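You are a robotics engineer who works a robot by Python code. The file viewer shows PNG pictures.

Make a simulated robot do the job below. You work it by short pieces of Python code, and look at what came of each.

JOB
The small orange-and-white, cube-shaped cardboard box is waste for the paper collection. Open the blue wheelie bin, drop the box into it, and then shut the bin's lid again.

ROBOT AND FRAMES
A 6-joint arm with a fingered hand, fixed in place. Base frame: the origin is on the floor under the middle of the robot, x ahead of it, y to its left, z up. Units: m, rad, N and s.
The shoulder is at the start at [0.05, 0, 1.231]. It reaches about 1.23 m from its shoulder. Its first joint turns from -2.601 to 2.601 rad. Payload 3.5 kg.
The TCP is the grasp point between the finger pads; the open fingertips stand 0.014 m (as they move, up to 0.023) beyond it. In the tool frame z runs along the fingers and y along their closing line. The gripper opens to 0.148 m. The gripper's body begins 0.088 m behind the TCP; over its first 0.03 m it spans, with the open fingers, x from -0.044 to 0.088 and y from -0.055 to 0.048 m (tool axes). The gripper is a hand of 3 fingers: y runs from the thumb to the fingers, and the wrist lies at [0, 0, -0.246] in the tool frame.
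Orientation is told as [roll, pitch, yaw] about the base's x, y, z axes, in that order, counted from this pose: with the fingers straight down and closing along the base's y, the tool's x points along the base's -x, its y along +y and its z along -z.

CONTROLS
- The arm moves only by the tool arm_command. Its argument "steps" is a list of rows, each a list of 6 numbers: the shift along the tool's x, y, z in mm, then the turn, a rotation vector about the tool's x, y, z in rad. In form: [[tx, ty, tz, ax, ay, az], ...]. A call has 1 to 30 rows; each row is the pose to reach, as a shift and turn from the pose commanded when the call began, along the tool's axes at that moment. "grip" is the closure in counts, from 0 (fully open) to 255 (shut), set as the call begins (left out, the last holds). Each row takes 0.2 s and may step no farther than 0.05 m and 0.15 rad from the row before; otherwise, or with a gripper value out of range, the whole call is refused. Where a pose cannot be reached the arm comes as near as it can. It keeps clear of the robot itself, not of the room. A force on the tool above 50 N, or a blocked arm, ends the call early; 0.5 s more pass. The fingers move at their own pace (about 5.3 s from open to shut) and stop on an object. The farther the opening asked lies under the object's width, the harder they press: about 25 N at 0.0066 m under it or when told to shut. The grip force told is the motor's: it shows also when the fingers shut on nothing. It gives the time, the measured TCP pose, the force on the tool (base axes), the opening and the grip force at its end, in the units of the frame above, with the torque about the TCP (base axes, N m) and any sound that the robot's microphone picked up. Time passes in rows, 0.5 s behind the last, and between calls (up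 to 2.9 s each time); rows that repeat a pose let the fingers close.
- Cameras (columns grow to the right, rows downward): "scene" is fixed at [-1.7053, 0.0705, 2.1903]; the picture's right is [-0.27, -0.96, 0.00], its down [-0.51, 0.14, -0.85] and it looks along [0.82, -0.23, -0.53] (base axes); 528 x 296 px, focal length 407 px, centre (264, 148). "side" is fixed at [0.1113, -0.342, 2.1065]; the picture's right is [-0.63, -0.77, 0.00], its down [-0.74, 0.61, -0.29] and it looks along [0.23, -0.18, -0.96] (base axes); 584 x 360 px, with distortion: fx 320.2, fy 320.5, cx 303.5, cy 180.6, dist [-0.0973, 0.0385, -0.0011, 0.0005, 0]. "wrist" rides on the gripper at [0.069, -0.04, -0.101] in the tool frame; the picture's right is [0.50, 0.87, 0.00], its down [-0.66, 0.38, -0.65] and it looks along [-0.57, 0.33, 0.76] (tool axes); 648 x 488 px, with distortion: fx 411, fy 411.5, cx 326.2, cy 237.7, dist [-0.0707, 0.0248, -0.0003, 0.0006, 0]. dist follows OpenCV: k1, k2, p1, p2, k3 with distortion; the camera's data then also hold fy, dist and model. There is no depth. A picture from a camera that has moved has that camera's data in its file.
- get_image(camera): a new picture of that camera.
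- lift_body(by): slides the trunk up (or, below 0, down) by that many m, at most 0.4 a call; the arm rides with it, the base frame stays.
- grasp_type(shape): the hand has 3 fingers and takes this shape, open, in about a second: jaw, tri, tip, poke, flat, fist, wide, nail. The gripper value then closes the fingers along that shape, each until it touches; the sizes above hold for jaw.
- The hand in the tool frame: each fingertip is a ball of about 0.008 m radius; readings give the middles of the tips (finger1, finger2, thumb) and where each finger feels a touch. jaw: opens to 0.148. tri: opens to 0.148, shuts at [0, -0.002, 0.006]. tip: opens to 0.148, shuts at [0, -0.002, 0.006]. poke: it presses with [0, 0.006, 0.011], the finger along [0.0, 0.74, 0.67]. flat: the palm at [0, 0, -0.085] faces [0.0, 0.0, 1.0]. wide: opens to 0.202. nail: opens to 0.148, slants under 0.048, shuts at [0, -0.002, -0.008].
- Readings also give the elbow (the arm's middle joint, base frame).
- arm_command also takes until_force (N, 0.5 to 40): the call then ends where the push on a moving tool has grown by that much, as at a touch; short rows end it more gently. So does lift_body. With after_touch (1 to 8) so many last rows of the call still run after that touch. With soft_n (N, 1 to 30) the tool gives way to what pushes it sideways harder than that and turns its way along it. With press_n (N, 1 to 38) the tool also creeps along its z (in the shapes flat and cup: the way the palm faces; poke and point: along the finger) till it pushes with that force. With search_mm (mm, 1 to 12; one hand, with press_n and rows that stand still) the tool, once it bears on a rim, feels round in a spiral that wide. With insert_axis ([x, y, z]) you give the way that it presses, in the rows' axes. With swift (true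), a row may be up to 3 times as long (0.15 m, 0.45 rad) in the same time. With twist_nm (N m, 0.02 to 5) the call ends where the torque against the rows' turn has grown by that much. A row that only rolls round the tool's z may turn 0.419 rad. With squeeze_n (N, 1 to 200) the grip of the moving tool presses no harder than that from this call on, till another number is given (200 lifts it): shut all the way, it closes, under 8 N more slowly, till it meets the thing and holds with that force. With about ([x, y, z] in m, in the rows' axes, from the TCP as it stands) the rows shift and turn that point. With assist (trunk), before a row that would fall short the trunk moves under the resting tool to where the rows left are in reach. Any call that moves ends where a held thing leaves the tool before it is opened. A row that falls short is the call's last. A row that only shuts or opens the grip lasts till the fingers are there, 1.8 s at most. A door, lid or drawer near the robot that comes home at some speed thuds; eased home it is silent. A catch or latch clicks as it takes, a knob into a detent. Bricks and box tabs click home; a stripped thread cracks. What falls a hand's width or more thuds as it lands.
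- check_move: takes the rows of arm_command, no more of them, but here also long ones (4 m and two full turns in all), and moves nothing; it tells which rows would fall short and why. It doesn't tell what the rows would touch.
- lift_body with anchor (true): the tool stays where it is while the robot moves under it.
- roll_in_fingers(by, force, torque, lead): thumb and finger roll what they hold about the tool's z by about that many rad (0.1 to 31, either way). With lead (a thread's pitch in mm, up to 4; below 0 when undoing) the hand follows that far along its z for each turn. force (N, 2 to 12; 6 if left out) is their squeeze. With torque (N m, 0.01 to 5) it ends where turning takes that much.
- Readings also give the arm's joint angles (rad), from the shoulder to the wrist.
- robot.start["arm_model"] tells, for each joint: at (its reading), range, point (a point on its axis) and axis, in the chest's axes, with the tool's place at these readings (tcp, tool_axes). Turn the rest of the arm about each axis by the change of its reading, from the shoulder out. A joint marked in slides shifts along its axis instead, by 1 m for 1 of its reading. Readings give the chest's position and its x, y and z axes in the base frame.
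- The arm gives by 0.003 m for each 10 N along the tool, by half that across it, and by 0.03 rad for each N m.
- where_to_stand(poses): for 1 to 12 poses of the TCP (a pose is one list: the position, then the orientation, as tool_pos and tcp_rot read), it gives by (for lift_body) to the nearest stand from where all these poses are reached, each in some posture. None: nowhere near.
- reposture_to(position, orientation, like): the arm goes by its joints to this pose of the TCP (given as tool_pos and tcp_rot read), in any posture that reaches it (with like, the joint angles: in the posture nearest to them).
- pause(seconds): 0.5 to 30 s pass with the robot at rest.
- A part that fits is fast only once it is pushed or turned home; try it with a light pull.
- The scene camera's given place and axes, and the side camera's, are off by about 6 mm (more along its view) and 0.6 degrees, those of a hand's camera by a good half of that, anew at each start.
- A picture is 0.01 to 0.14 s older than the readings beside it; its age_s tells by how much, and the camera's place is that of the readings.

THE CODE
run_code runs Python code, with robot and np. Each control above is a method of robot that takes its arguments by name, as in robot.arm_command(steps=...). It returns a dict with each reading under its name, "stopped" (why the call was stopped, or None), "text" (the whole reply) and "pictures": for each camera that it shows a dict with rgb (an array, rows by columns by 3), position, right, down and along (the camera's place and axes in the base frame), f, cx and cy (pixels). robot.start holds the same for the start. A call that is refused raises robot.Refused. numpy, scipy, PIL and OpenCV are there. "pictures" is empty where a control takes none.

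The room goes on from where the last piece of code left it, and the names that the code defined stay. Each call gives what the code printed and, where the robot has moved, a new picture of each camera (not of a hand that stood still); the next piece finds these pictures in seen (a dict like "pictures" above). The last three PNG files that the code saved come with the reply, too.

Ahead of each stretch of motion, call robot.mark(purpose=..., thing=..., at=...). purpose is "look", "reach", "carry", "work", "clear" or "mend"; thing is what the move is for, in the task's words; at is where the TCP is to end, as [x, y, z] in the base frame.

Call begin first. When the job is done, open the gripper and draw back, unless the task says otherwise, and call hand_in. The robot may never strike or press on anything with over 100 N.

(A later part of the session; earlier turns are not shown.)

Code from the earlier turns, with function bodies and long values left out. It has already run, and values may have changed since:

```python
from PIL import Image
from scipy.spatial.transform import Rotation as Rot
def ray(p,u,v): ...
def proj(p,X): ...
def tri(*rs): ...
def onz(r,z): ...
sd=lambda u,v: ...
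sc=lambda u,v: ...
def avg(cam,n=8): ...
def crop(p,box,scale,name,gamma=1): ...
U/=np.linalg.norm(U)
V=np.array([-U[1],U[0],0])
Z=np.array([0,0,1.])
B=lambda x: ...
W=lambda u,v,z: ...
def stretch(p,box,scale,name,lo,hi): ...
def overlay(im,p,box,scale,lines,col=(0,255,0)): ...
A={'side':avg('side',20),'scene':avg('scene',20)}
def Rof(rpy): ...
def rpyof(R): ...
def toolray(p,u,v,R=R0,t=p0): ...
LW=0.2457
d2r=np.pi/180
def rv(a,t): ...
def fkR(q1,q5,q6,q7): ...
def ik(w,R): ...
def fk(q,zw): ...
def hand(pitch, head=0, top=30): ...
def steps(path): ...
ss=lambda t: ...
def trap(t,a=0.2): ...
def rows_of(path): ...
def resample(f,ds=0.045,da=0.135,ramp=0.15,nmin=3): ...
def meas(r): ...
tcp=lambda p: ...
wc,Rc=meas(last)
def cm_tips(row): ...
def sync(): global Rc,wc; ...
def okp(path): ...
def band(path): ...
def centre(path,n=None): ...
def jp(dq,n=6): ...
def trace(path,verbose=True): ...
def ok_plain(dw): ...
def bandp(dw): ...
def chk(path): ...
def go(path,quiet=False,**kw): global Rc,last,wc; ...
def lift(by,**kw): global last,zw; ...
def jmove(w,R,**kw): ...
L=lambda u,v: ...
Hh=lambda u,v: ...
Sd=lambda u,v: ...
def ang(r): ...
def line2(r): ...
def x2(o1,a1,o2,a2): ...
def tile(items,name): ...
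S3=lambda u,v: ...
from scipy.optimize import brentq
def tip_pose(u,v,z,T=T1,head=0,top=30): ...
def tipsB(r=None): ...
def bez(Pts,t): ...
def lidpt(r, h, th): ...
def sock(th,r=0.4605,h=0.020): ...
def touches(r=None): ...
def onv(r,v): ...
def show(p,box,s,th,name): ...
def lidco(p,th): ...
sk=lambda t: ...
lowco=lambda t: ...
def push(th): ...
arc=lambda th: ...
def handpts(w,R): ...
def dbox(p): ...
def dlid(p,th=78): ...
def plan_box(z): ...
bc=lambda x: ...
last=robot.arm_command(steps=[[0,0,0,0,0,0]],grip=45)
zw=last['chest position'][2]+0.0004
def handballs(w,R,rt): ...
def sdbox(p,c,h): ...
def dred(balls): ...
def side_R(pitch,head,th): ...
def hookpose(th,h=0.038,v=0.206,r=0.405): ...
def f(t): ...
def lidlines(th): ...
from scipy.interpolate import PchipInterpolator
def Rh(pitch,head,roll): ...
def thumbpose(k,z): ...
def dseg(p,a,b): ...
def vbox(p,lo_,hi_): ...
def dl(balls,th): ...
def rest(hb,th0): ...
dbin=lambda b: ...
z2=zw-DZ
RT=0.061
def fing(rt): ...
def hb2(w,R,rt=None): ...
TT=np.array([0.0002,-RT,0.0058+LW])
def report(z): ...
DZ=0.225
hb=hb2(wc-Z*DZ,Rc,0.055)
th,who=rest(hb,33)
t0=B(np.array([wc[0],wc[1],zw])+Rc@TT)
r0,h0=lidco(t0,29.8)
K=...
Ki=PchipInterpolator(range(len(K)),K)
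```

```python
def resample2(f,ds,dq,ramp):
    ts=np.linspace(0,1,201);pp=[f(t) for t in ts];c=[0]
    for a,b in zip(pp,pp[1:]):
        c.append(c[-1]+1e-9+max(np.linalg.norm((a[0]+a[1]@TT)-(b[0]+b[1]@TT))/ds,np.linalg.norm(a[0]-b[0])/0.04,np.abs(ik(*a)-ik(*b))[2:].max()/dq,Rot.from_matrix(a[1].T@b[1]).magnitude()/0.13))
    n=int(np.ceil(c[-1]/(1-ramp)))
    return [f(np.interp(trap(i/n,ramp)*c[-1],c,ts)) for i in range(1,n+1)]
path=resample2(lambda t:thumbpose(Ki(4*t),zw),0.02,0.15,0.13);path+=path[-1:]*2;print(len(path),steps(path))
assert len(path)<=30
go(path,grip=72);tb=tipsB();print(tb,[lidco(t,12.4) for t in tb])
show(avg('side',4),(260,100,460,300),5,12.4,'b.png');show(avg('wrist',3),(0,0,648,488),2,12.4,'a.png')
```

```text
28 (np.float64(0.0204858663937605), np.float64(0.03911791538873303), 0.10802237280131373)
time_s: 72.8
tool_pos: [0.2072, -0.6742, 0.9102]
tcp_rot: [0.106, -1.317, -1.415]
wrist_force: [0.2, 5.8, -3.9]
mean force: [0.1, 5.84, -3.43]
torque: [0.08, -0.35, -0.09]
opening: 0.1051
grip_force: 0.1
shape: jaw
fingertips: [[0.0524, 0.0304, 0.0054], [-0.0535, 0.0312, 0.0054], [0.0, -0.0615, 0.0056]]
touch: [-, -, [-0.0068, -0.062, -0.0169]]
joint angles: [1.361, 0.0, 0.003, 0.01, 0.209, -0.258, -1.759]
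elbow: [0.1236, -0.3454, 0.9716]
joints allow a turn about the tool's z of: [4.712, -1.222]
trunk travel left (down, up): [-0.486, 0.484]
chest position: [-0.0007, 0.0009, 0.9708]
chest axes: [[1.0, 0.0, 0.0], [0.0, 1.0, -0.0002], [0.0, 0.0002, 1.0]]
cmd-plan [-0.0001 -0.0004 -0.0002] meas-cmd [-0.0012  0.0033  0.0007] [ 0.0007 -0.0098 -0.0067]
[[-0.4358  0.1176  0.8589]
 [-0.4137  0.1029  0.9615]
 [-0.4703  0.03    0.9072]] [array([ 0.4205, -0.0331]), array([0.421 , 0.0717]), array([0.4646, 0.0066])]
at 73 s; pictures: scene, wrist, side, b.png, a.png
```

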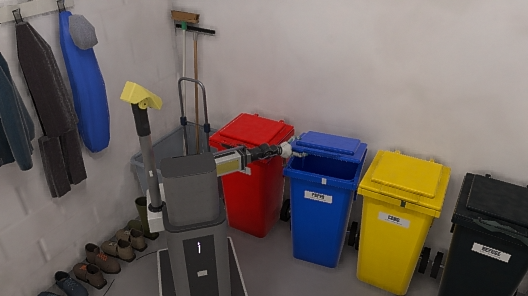

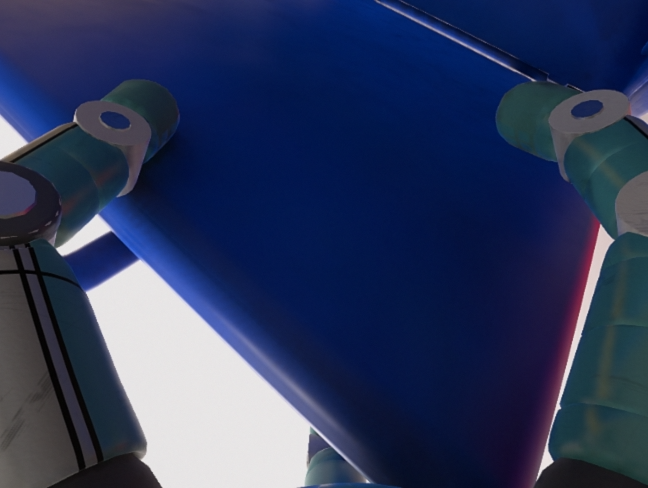

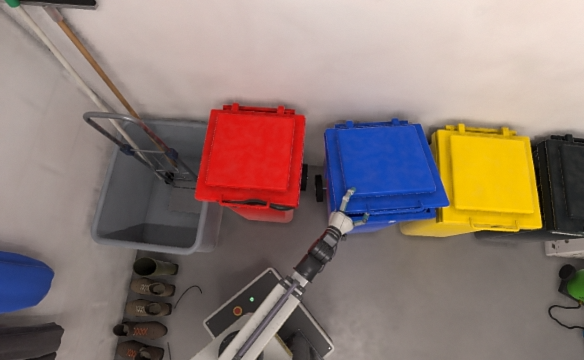

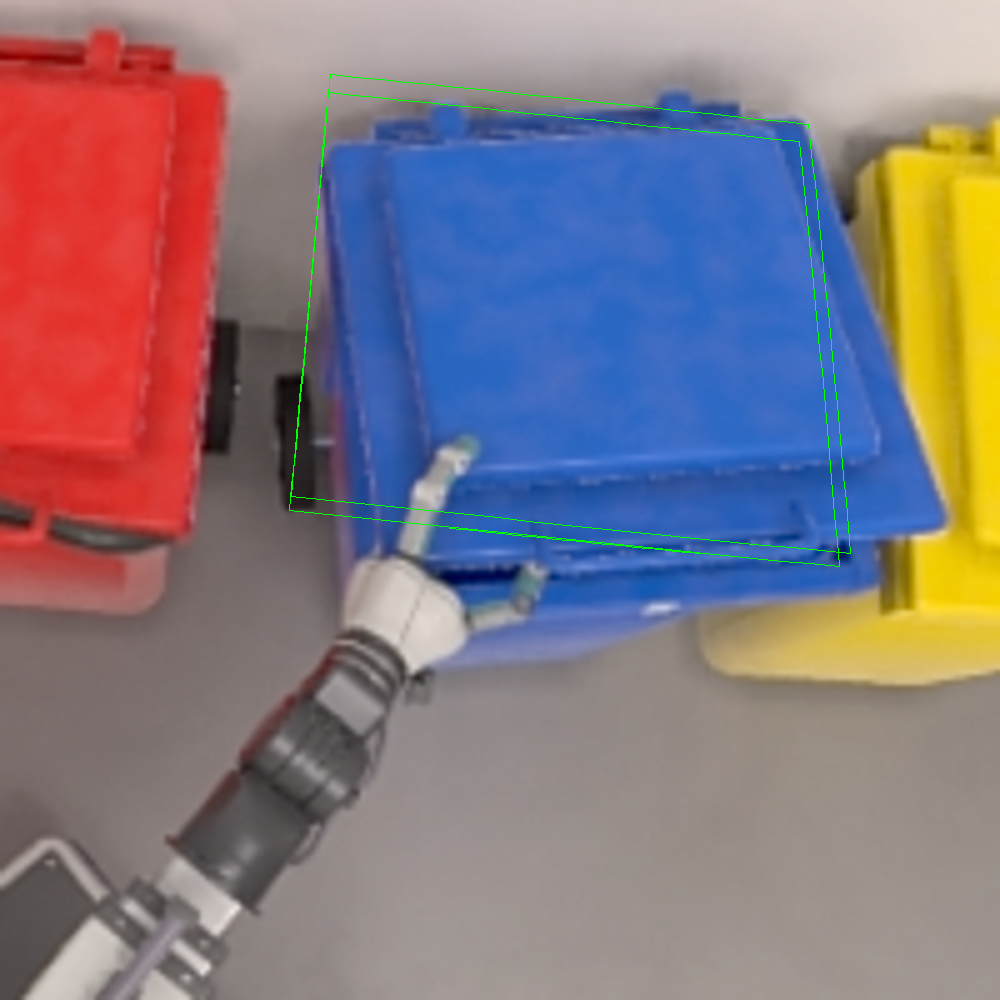

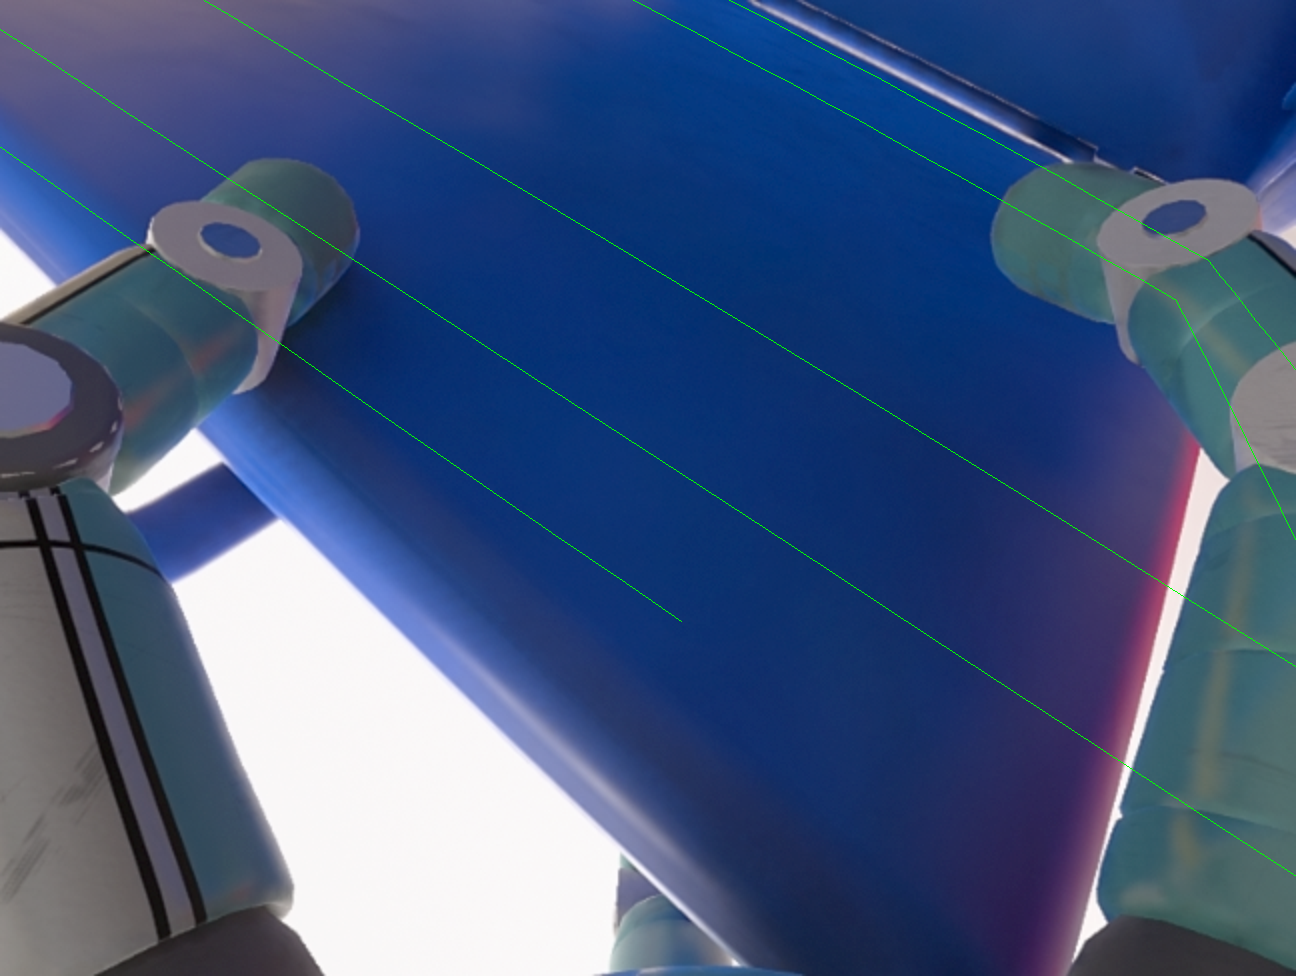

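```python
s1=avg('side',10);c1=avg('scene',10);w1=avg('wrist',3)
tile([(A['side'],(295,100,460,245),5),(s1,(295,100,460,245),5)],'a.png')
tile([(A['scene'],(268,120,388,280),6),(c1,(268,120,388,280),6)],'b.png')
d=np.abs(s1['rgb'].astype(int)-A['side']['rgb']).sum(2);d2=np.abs(c1['rgb'].astype(int)-A['scene']['rgb']).sum(2)
o=np.zeros((360,584+528));o[:,:584]=d;o[:296,584:]=d2
Image.fromarray(np.clip(o*3,0,255).astype(np.uint8)).resize((1668,540)).save('c.png')
```

```text
at 73 s; pictures: a.png, b.png, c.png
```

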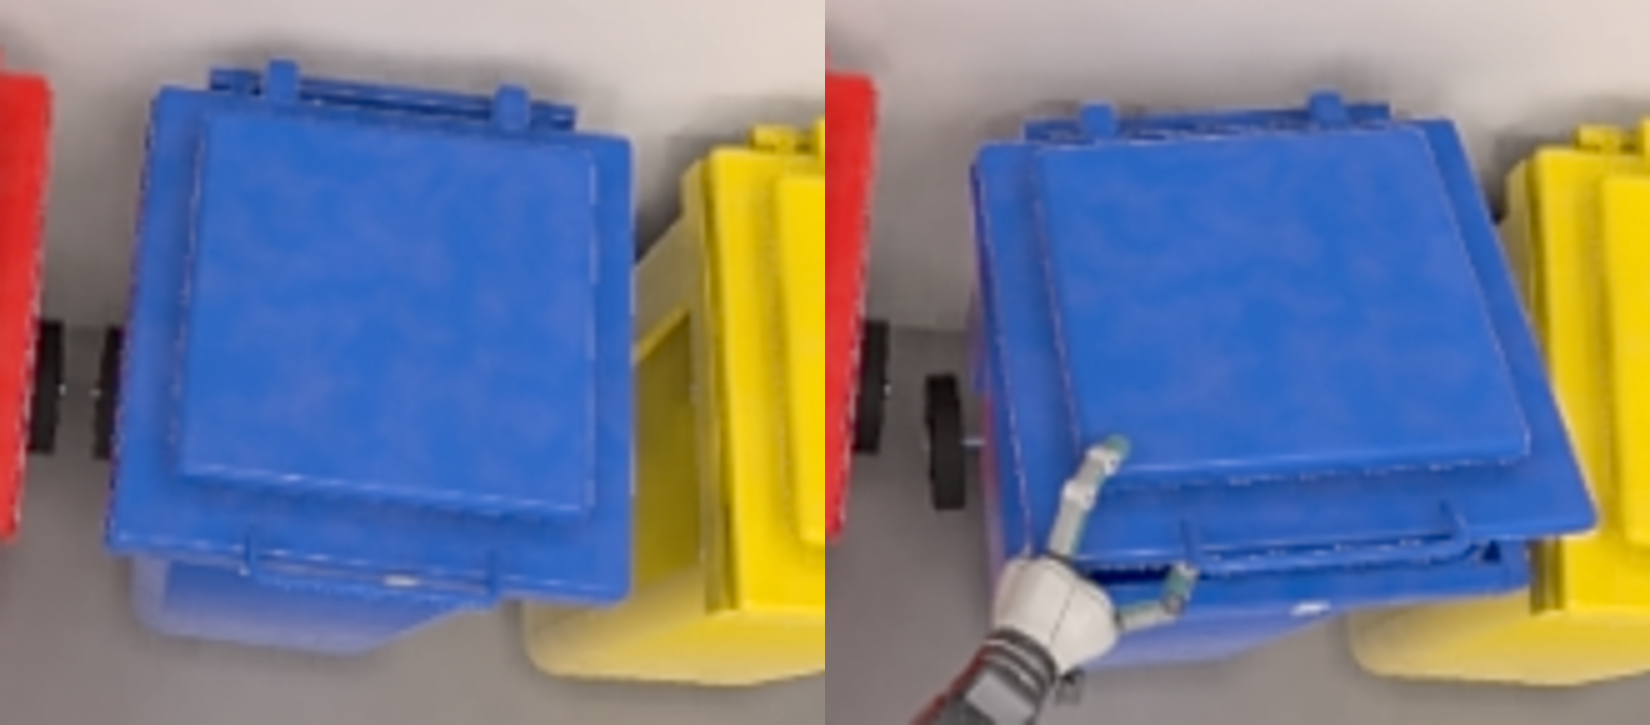

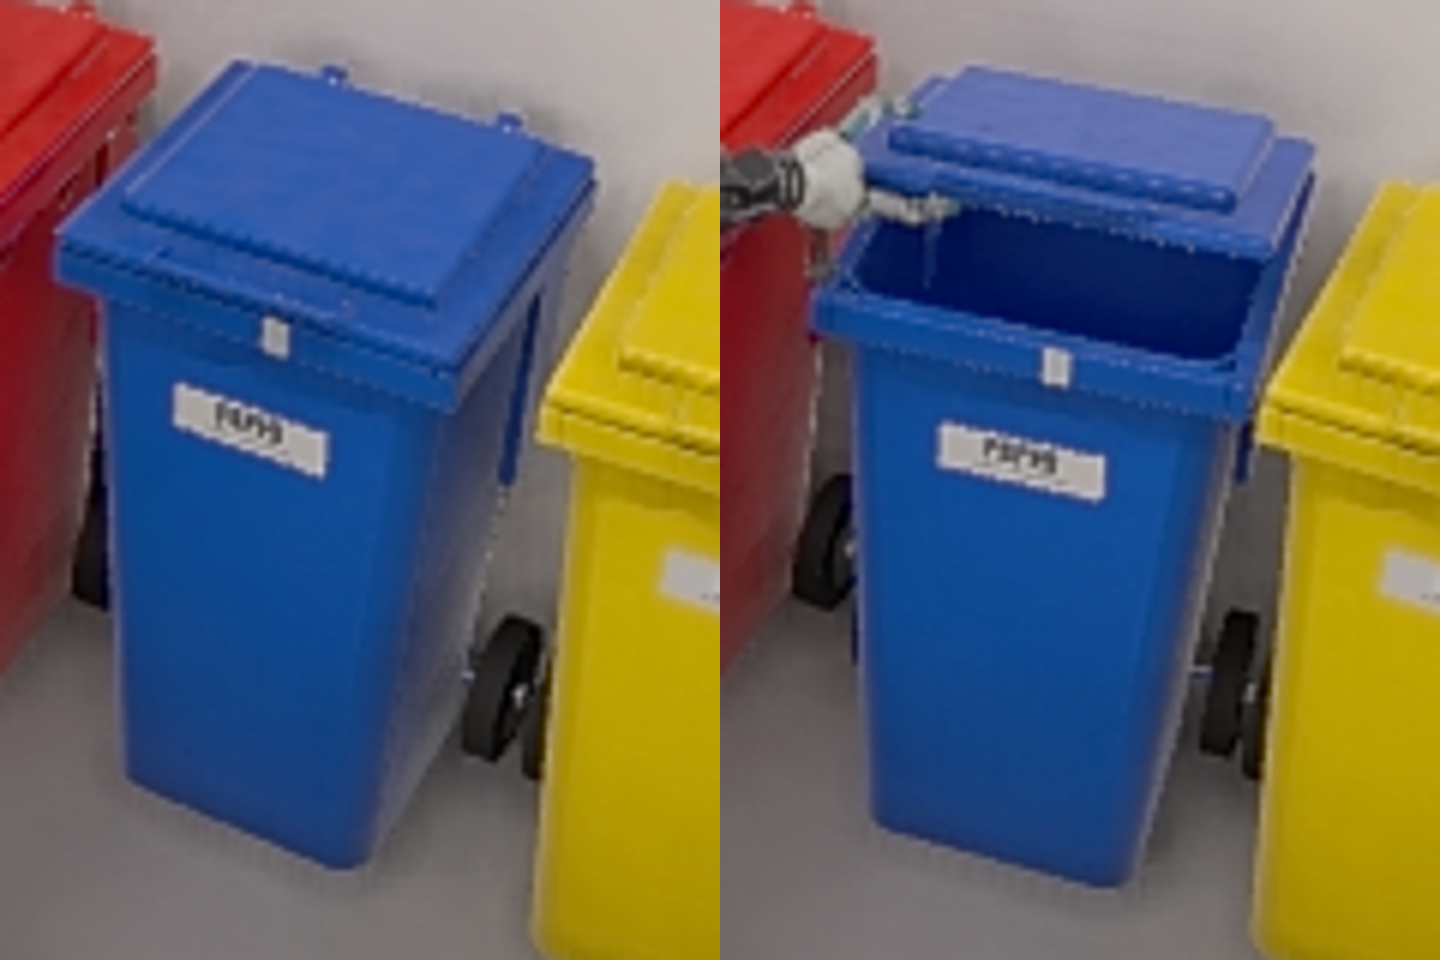

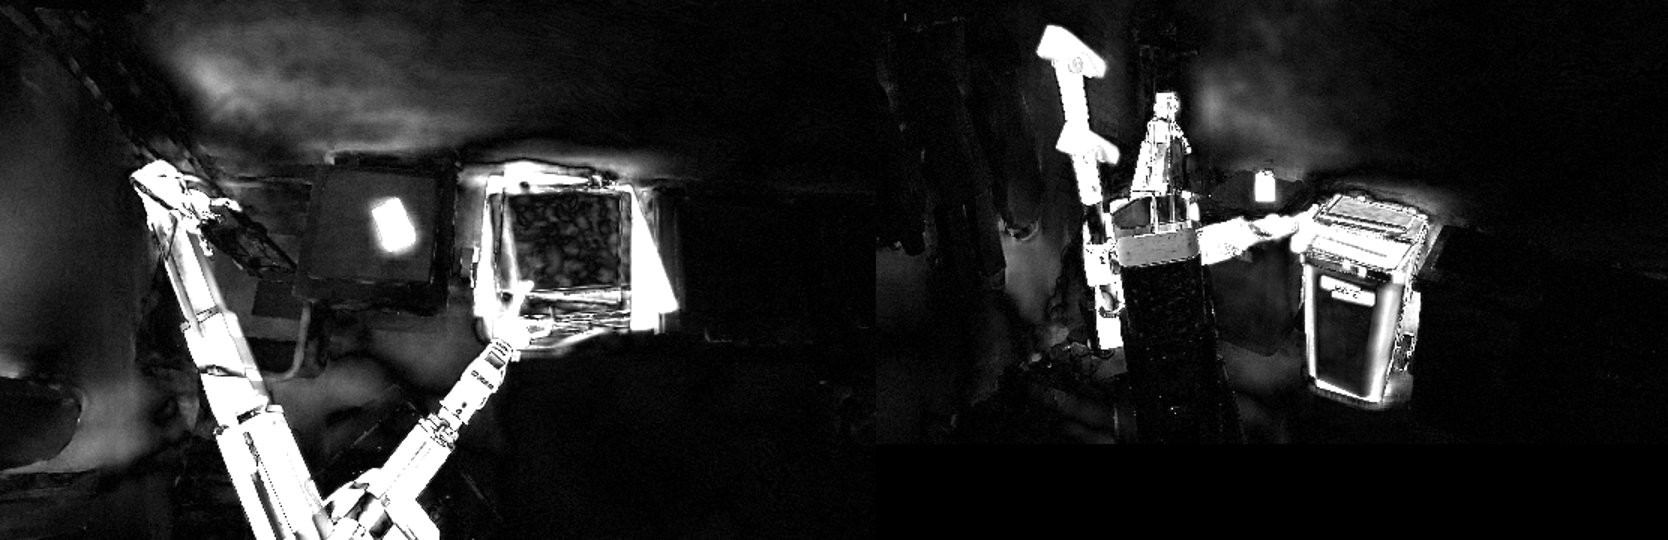

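```python
def sp(uv,z,off=0): return B(onz(ray(s1,295+(uv[0]-off)/5-.5,100+uv[1]/5-.5),z))[:2]
def cp_(uv,z,off=0): return B(onz(ray(c1,268+(uv[0]-off)/6-.5,120+uv[1]/6-.5),z))[:2]
pr=[(sp((210,70),0.79),sp((1025,123),0.79,825)),(sp((574,108),0.79),sp((1389,103),0.79,825)),(sp((400,581),0.767),sp((1309,608),0.767,825)),(sp((628,600),0.79),sp((1528,585),0.785,825)),(sp((95,392),0.09),sp((921,445),0.09,825)),
(cp_((275,336),0.767),cp_((1055,368),0.767,720)),(cp_((250,430),0.62),cp_((1021,462),0.62,720))]
a=np.array([p[0] for p in pr]);b=np.array([p[1] for p in pr])
def fit2(a,b):
    Hm=(a-a.mean(0)).T@(b-b.mean(0));yaw=np.arctan2(Hm[0,1]-Hm[1,0],Hm[0,0]+Hm[1,1]);R2=np.array([[np.cos(yaw),-np.sin(yaw)],[np.sin(yaw),np.cos(yaw)]]);t=b.mean(0)-R2@a.mean(0);return yaw,R2,t
yaw,R2,t2=fit2(a,b);print(np.c_[a,b-a,b-(a@R2.T+t2)])
piv=np.linalg.solve(np.eye(2)-R2,t2);print('yaw',np.degrees(yaw),'pivot',piv)
for nm,p in {'centre':[-0.25,0.01],'axle':[-0.11,0.01],'FL':[-0.465,0.225]}.items(): d=R2@p+t2-p;print(nm,d,np.linalg.norm(d))
PIV=W(piv[0],piv[1],0)
def tobin(w,R,y=None,pv=None):
    y=yaw if y is None else y;pv=PIV if pv is None else pv
    M=rv(Z,-y);return pv+M@(w-pv),M@R
wb,Rb=tobin(*meas(last));hb=hb2(wb,Rb);th,who=rest(hb,18);print(th,who,[dl(x,th) for x in hb],[np.r_[lidco(x[0],th),x[0][1]] for x in hb[:3]])
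def lidl(th,y,pv): return [[pv+rv(Z,y)@(x-pv) for x in l] for l in lidlines(th)]
def show2(p,box,s,th,y,pv,name):
    a=(255*(p['rgb']/255.)**0.7).astype(np.uint8);im=Image.fromarray(a).crop(box);im=im.resize((im.width*s,im.height*s),Image.BICUBIC)
    ls=[[x for x in l if (x-p['position'])@p['along']>0.55*np.linalg.norm(x-p['position'])] for l in lidl(th,y,pv)]
    overlay(im,p,box,s,[l for l in ls if len(l)>1]).save(name)
show2(s1,(290,100,470,280),6,th,yaw,PIV,'a.png');show2(w1,(0,0,648,488),2,th,yaw,PIV,'b.png')
print('yellow FL',B(onz(ray(A['side'],1102/2.5,555/2.5),0.8)))
```

```text
[[-0.0131  0.1768 -0.0552  0.005   0.0036 -0.0012]
 [-0.0132 -0.1613  0.0041  0.0094  0.0029 -0.0022]
 [-0.4665 -0.0231 -0.0159 -0.0728  0.0002 -0.0018]
 [-0.4679 -0.2118  0.0204 -0.0664  0.003   0.0018]
 [-0.1134  0.2527 -0.072  -0.0085 -0.0014  0.0043]
 [-0.4691 -0.0358 -0.0195 -0.0722 -0.0057 -0.001 ]
 [-0.4431 -0.0064 -0.022  -0.0668 -0.0026  0.0002]]
yaw 10.207486021049316 pivot [-0.0774 -0.1488]
centre [-0.0254 -0.0331] 0.04173098431794671
axle [-0.0276 -0.0083] 0.02884840042185816
FL [-0.0601 -0.0746] 0.09580798226980201
17.299999999999947 thumb-slab [array([0.0112, 0.0981]), array([0.0023, 0.0603]), array([-0.0002,  0.0238]), array([0.0019, 0.0576])] [array([ 0.365 , -0.0536,  0.1767]), array([0.3778, 0.0496, 0.1577]), array([ 0.4266, -0.0218,  0.097 ])]
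yellow FL [-0.4719 -0.2966  0.8   ]
at 73 s; pictures: a.png, b.png
```

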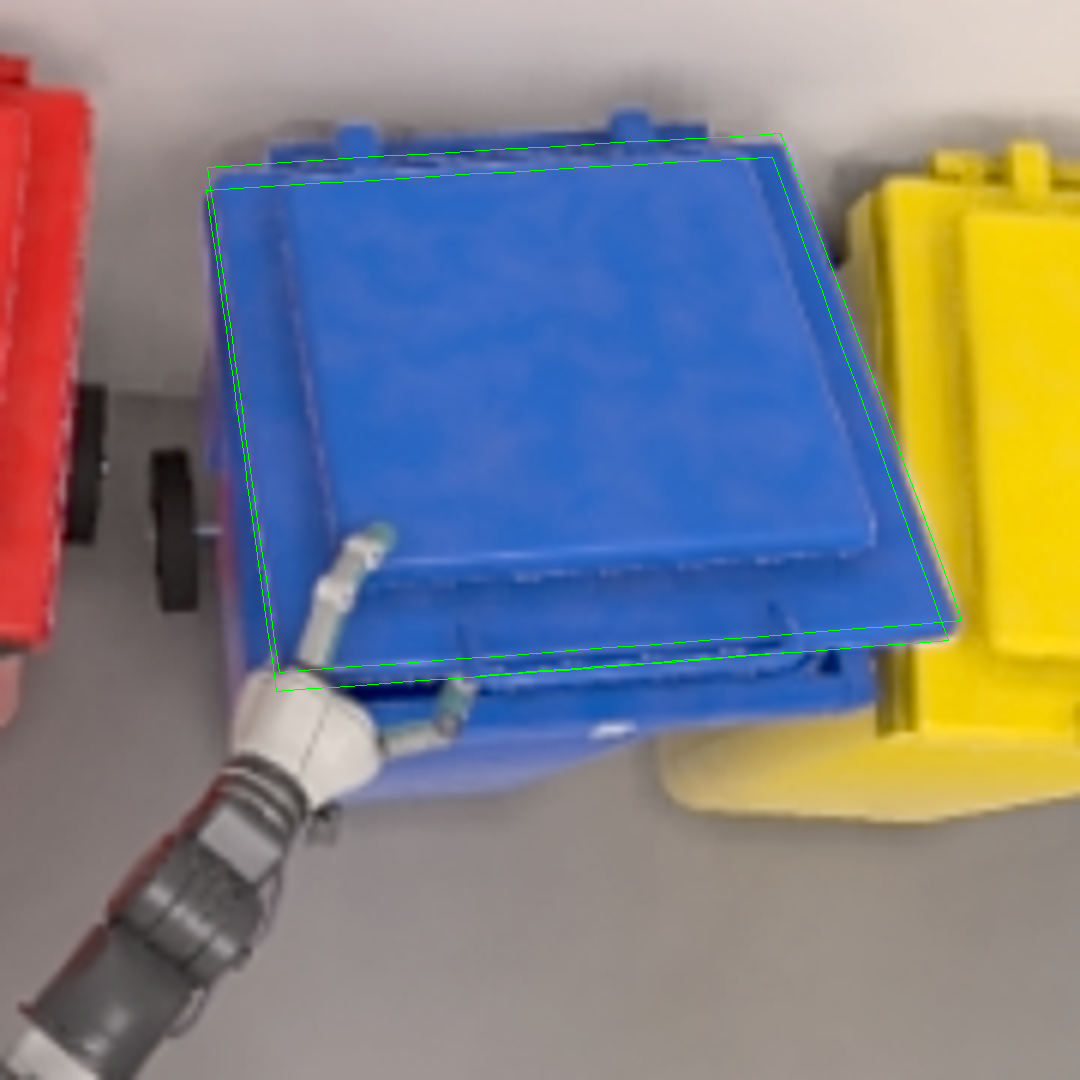

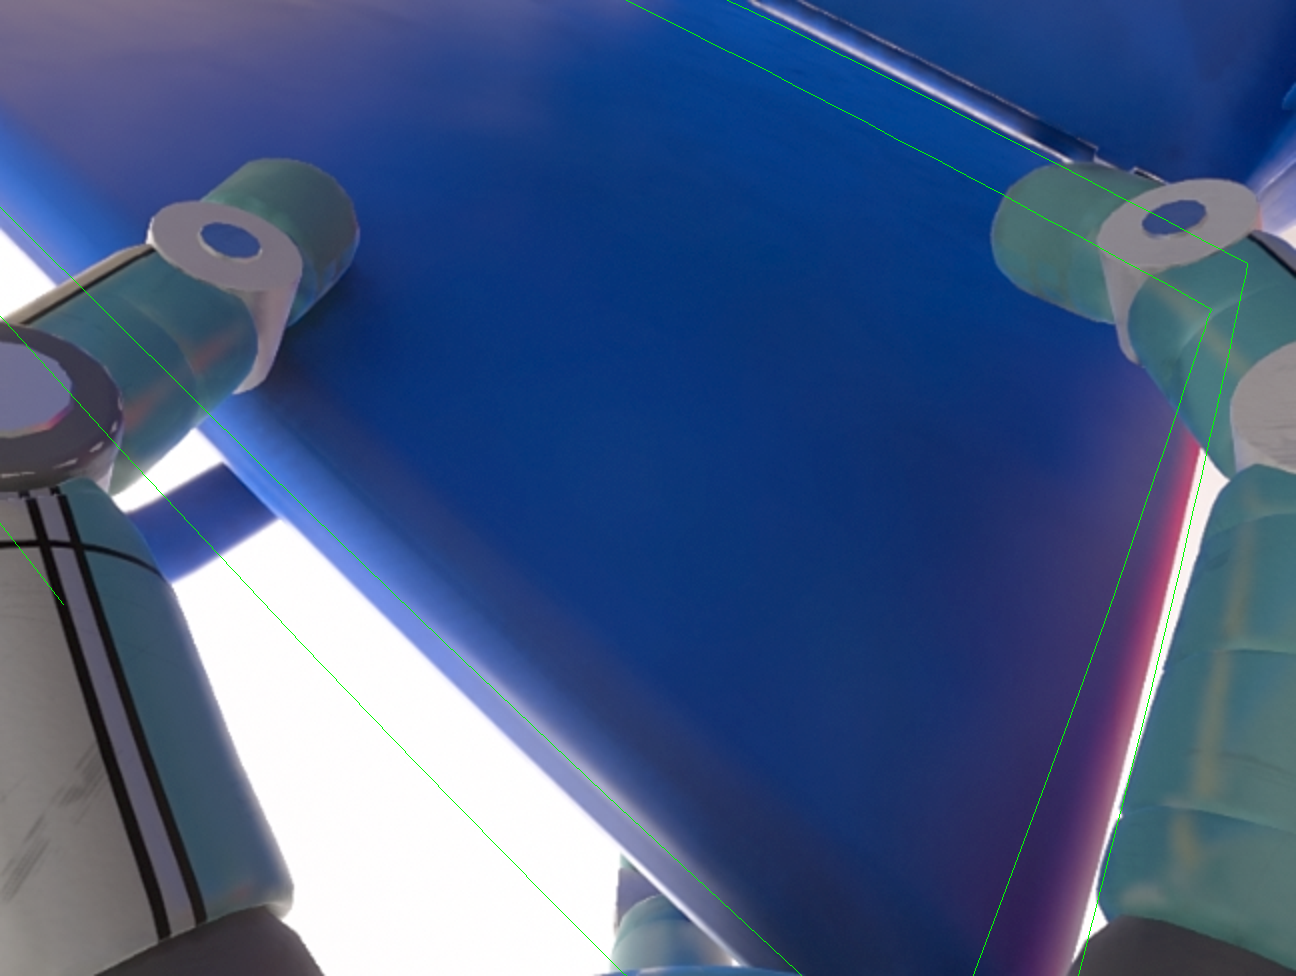

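```python
wa=np.array([wc[0],wc[1],zw]);Ra=Rc.copy();ta=wa+Ra@TT
def about_tip(T,P,head,roll):
    pt=brentq(lambda a:(Rh(a,head,roll)@T)[2]+zw-P[2],-70,40);R=Rh(pt,head,roll);return P-R@T,R
hd=np.cos(-29*d2r)*U+np.sin(-29*d2r)*V
f=lambda t:about_tip(TT,ta-0.007*hd*t-0.004*Z*t,-29,29-16*t)
for t in (0,0.5,1):
    hb=hb2(*tobin(*f(t)));th,who=rest(hb,18);print(t,round(th,1),who,[dl(x,th).min().round(3) for x in hb],[np.r_[lidco(x[0],th),x[0][1]] for x in hb[:3]],ik(*f(t)))
path=[f(trap(i/6,0.3)) for i in range(1,7)];path+=path[-1:]*3
robot.mark(purpose='mend',thing='blue wheelie bin',at=tcp(tobin(*path[-1])))
go(path,grip=255,squeeze_n=10)
wb,Rb=tobin(*meas(last));print([np.r_[lidco(B(wb+Rb@(np.array(t)+[0,0,LW])),17),B(wb+Rb@(np.array(t)+[0,0,LW]))[1]] for t in last['fingertips']])
show2(avg('side',6),(290,100,470,280),6,17,yaw,PIV,'a.png')
```

```text
0 17.4 thumb-slab [np.float64(0.012), np.float64(0.001), np.float64(-0.0), np.float64(-0.001)] [array([ 0.3618, -0.0546,  0.1753]), array([0.3739, 0.0488, 0.1571]), array([ 0.4229, -0.0218,  0.0956])] [ 1.3596  0.4581  0.2199 -0.2605 -1.7805]
0.5 16.9 thumb-slab [np.float64(0.001), np.float64(0.012), np.float64(-0.0), np.float64(0.001)] [array([ 0.3611, -0.0399,  0.1796]), array([0.3831, 0.0597, 0.1519]), array([ 0.4251, -0.0208,  0.0978])] [ 1.3616  0.455   0.2529 -0.2361 -1.6735]
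1 17.6 f1-slab [np.float64(-0.0), np.float64(0.014), np.float64(0.008), np.float64(0.005)] [array([ 0.3613, -0.0324,  0.1828]), array([0.3947, 0.0608, 0.1459]), array([ 0.4268, -0.0287,  0.0999])] [ 1.3664  0.4517  0.3046 -0.2133 -1.5852]
time_s: 75.1
tool_pos: [0.205, -0.6733, 0.9217]
tcp_rot: [0.953, -1.215, -2.288]
wrist_force: [-2.3, 0.2, -2.5]
mean force: [-2.18, -0.71, -3.46]
torque: [-0.11, -0.09, -0.02]
opening: 0.0728
grip_force: 0.0
shape: jaw
fingertips: [[0.0405, 0.0247, 0.0057], [-0.0349, 0.02, 0.0069], [-0.0004, -0.046, 0.0055]]
touch: [[0.0255, 0.0231, -0.086], [-0.0285, 0.0192, 0.0081], [-0.0045, -0.043, 0.0069]]
joint angles: [1.367, 0.0, 0.002, 0.009, 0.307, -0.213, -1.59]
elbow: [0.1197, -0.342, 0.972]
joints allow a turn about the tool's z of: [4.538, -1.396]
trunk travel left (down, up): [-0.486, 0.484]
chest position: [-0.0008, 0.0005, 0.9708]
chest axes: [[1.0, 0.0, 0.0001], [0.0, 1.0, 0.0002], [-0.0001, -0.0002, 1.0]]
cmd-plan [-0.0001  0.0005 -0.0001] meas-cmd [0.0002 0.0007 0.0004] [-0.0008  0.0024 -0.0028]
[array([ 0.3699, -0.0204,  0.1748]), array([0.3946, 0.0443, 0.1446]), array([ 0.4208, -0.0169,  0.1111])]
at 75 s; pictures: scene, wrist, side, a.png
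```

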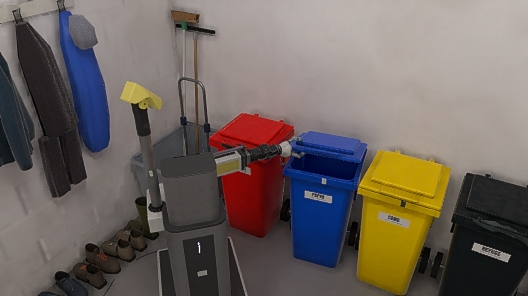

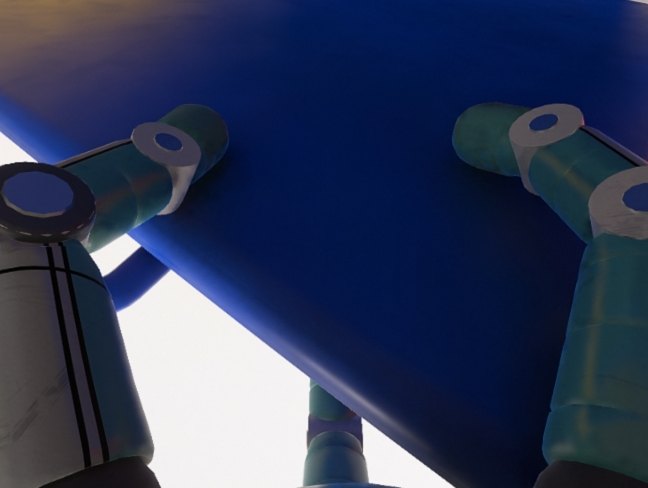

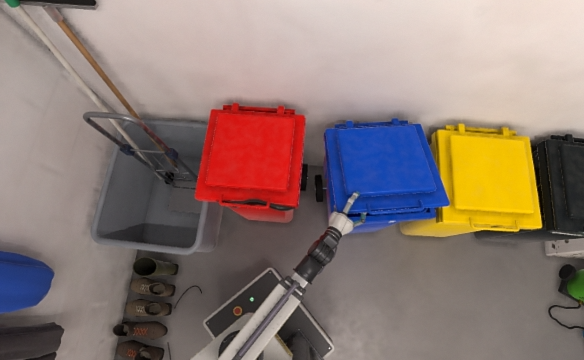

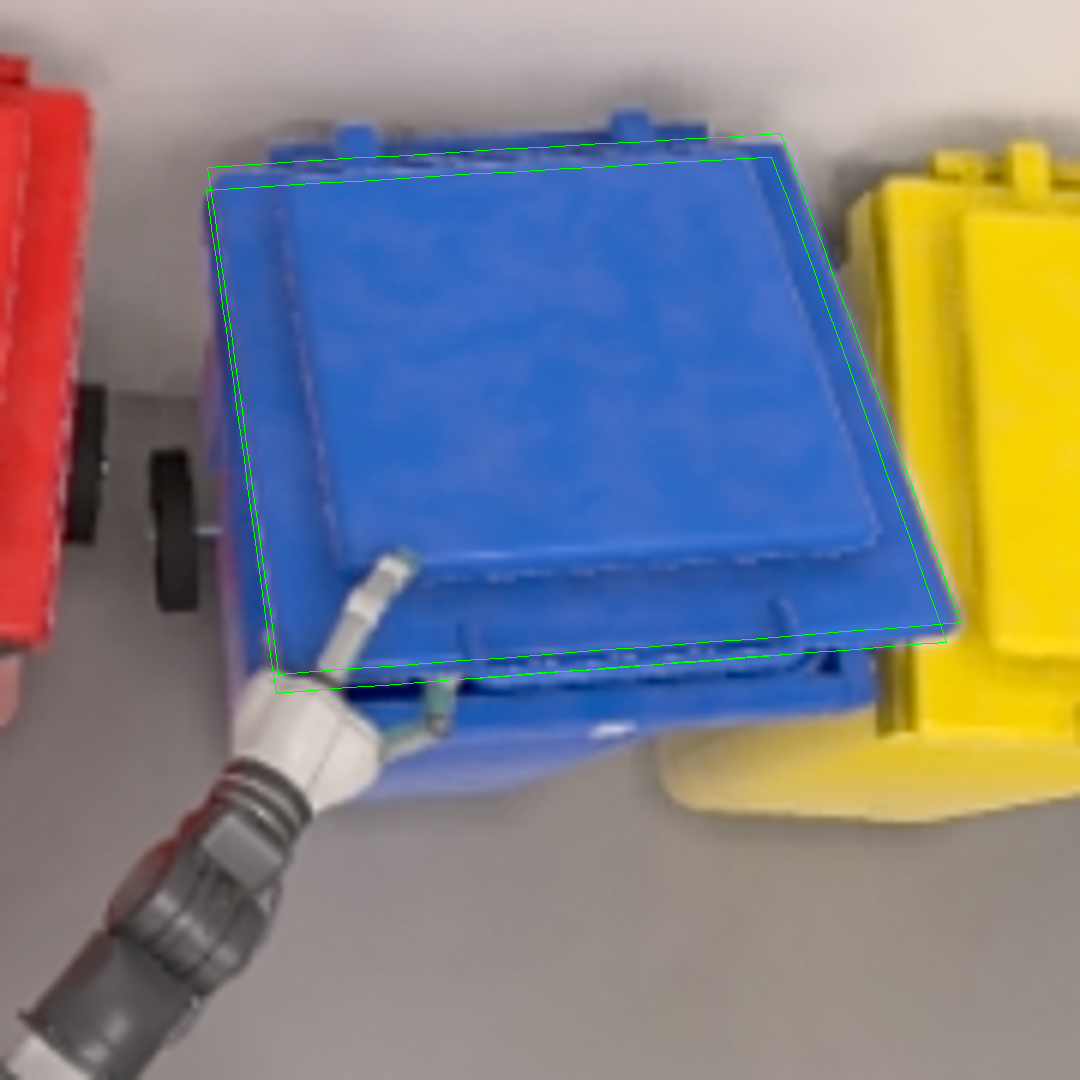

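```python
last=robot.pause(seconds=0.5);print(last['text']);sync()
def binfit(s):
    # align the bin's rear bar and hinge blocks with the first picture, in the floor plan at their height
    return None
if last['grip_force']>6:
    wa=np.array([wc[0],wc[1],zw]);Ra=Rc.copy()
    path=resample(lambda t:tobin(wa,Ra,yaw*t),ds=0.013,ramp=0.3);path+=path[-1:]*2;print(len(path))
    go(path)
    s2=avg('side',8);c2=avg('scene',8)
    tile([(A['side'],(295,100,460,245),5),(s2,(295,100,460,245),5)],'a.png')
    tile([(A['scene'],(268,120,388,280),6),(c2,(268,120,388,280),6)],'b.png')
    show(s2,(290,100,470,280),6,17,'c.png')
```

```text
time_s: 75.7
tool_pos: [0.2051, -0.6737, 0.922]
tcp_rot: [0.96, -1.211, -2.294]
wrist_force: [-3.4, 0.4, -4.6]
mean force: [-2.77, 0.03, -3.51]
torque: [-0.05, -0.13, -0.07]
opening: 0.0707
grip_force: 0.1
shape: jaw
fingertips: [[0.0405, 0.0247, 0.0057], [-0.0348, 0.0209, 0.0054], [-0.0003, -0.044, 0.0064]]
touch: [[0.0257, 0.0234, -0.087], [-0.028, 0.02, 0.009], [-0.0052, -0.0411, 0.0066]]
joint angles: [1.367, 0.0, 0.002, 0.009, 0.307, -0.213, -1.587]
elbow: [0.1197, -0.342, 0.972]
trunk travel left (down, up): [-0.486, 0.484]
chest position: [-0.0009, 0.0005, 0.9708]
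chest axes: [[1.0, -0.0001, 0.0002], [0.0001, 1.0, 0.0003], [-0.0002, -0.0003, 1.0]]
at 76 s; pictures: scene, wrist, side
```

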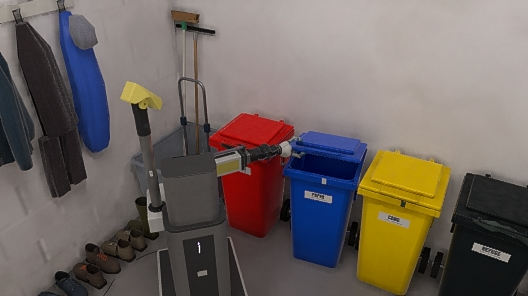

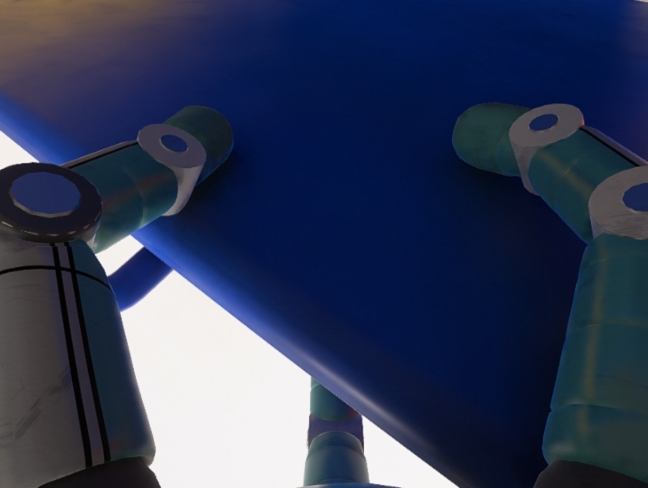

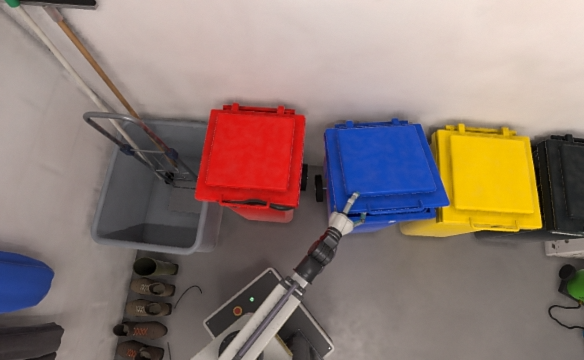

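```python
last=robot.pause(seconds=1.2);print(last['text']);sync()
```

```text
time_s: 76.8
tool_pos: [0.204, -0.674, 0.9222]
tcp_rot: [0.972, -1.207, -2.308]
wrist_force: [-5.2, 0.1, -2.6]
mean force: [-3.64, 0.19, -3.55]
torque: [-0.04, -0.29, 0.0]
opening: 0.0613
grip_force: 9.5
shape: jaw
fingertips: [[0.0315, 0.0152, 0.0039], [-0.0313, 0.0173, 0.0047], [0.0004, -0.0406, 0.0052]]
touch: [[0.0253, 0.0179, 0.004], [-0.0292, 0.0204, 0.0129], [-0.0044, -0.0369, 0.0062]]
joint angles: [1.368, 0.0, 0.002, 0.009, 0.321, -0.211, -1.595]
elbow: [0.1205, -0.3411, 0.9689]
trunk travel left (down, up): [-0.486, 0.484]
chest position: [-0.001, 0.0005, 0.9708]
chest axes: [[1.0, -0.0003, 0.0004], [0.0003, 1.0, 0.0002], [-0.0004, -0.0002, 1.0]]
at 77 s; pictures: scene, wrist, side
```

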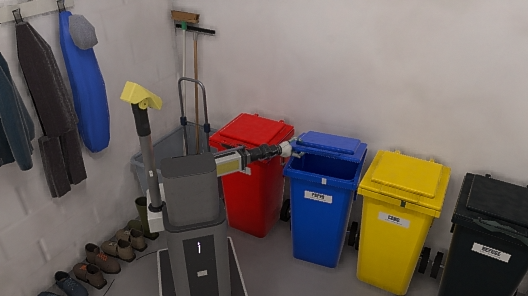

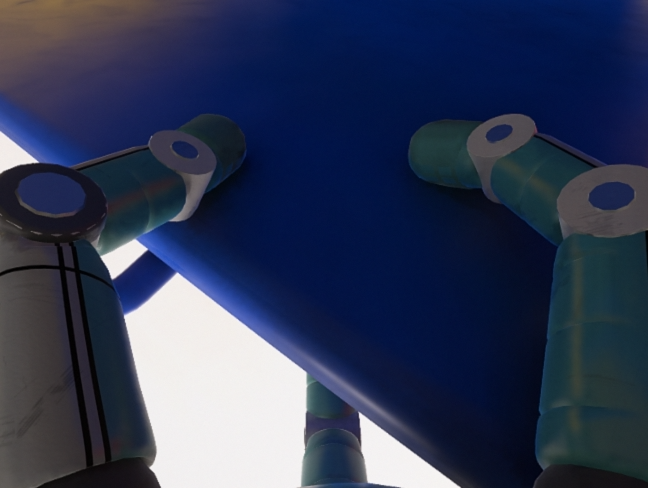

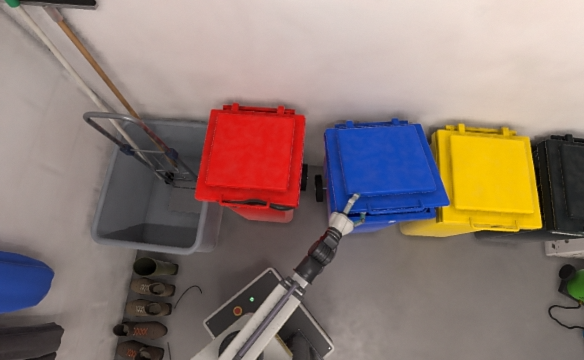

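```python
wa=np.array([wc[0],wc[1],zw]);Ra=Rc.copy()
path=resample(lambda t:tobin(wa,Ra,yaw*t),ds=0.013,ramp=0.3);path+=path[-1:]*2;print(len(path))
go(path)
s2=avg('side',8);c2=avg('scene',8)
tile([(A['side'],(295,100,460,245),5),(s2,(295,100,460,245),5)],'a.png')
tile([(A['scene'],(268,120,388,280),6),(c2,(268,120,388,280),6)],'b.png')
show(s2,(290,100,470,280),6,17.5,'c.png')
print([np.r_[lidco(t,17.5),t[1]] for t in tipsB()])
```

```text
16
time_s: 80.1
tool_pos: [0.2774, -0.6627, 0.9232]
tcp_rot: [0.982, -1.21, -2.499]
wrist_force: [-9.4, 4.2, 1.2]
mean force: [-9.85, 4.37, 1.13]
torque: [-0.28, -0.38, -0.04]
opening: 0.0576
grip_force: 9.4
shape: jaw
fingertips: [[0.0269, 0.0107, 0.0024], [-0.0365, 0.0114, 0.0049], [-0.0007, -0.0369, 0.0049]]
touch: [[0.0218, 0.0139, 0.004], [-0.0328, 0.0134, 0.0122], [-0.0055, -0.0341, 0.0059]]
joint angles: [1.114, 0.0, 0.012, 0.019, -1.066, -0.419, -0.164]
elbow: [0.2127, -0.3302, 0.9687]
joints allow a turn about the tool's z of: [3.142, -2.793]
trunk travel left (down, up): [-0.486, 0.484]
chest position: [-0.0007, 0.0006, 0.9703]
chest axes: [[1.0, 0.0, 0.0008], [0.0, 1.0, -0.0004], [-0.0008, 0.0004, 1.0]]
cmd-plan [ 0.0004  0.0003 -0.0008] meas-cmd [-0.004   0.0024  0.0011] [-0.0055 -0.0076 -0.0086]
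[array([ 0.3883, -0.0179,  0.1597]), array([0.4066, 0.0382, 0.1364]), array([ 0.4208, -0.0162,  0.1152])]
at 80 s; pictures: scene, wrist, side, a.png, b.png, c.png
```

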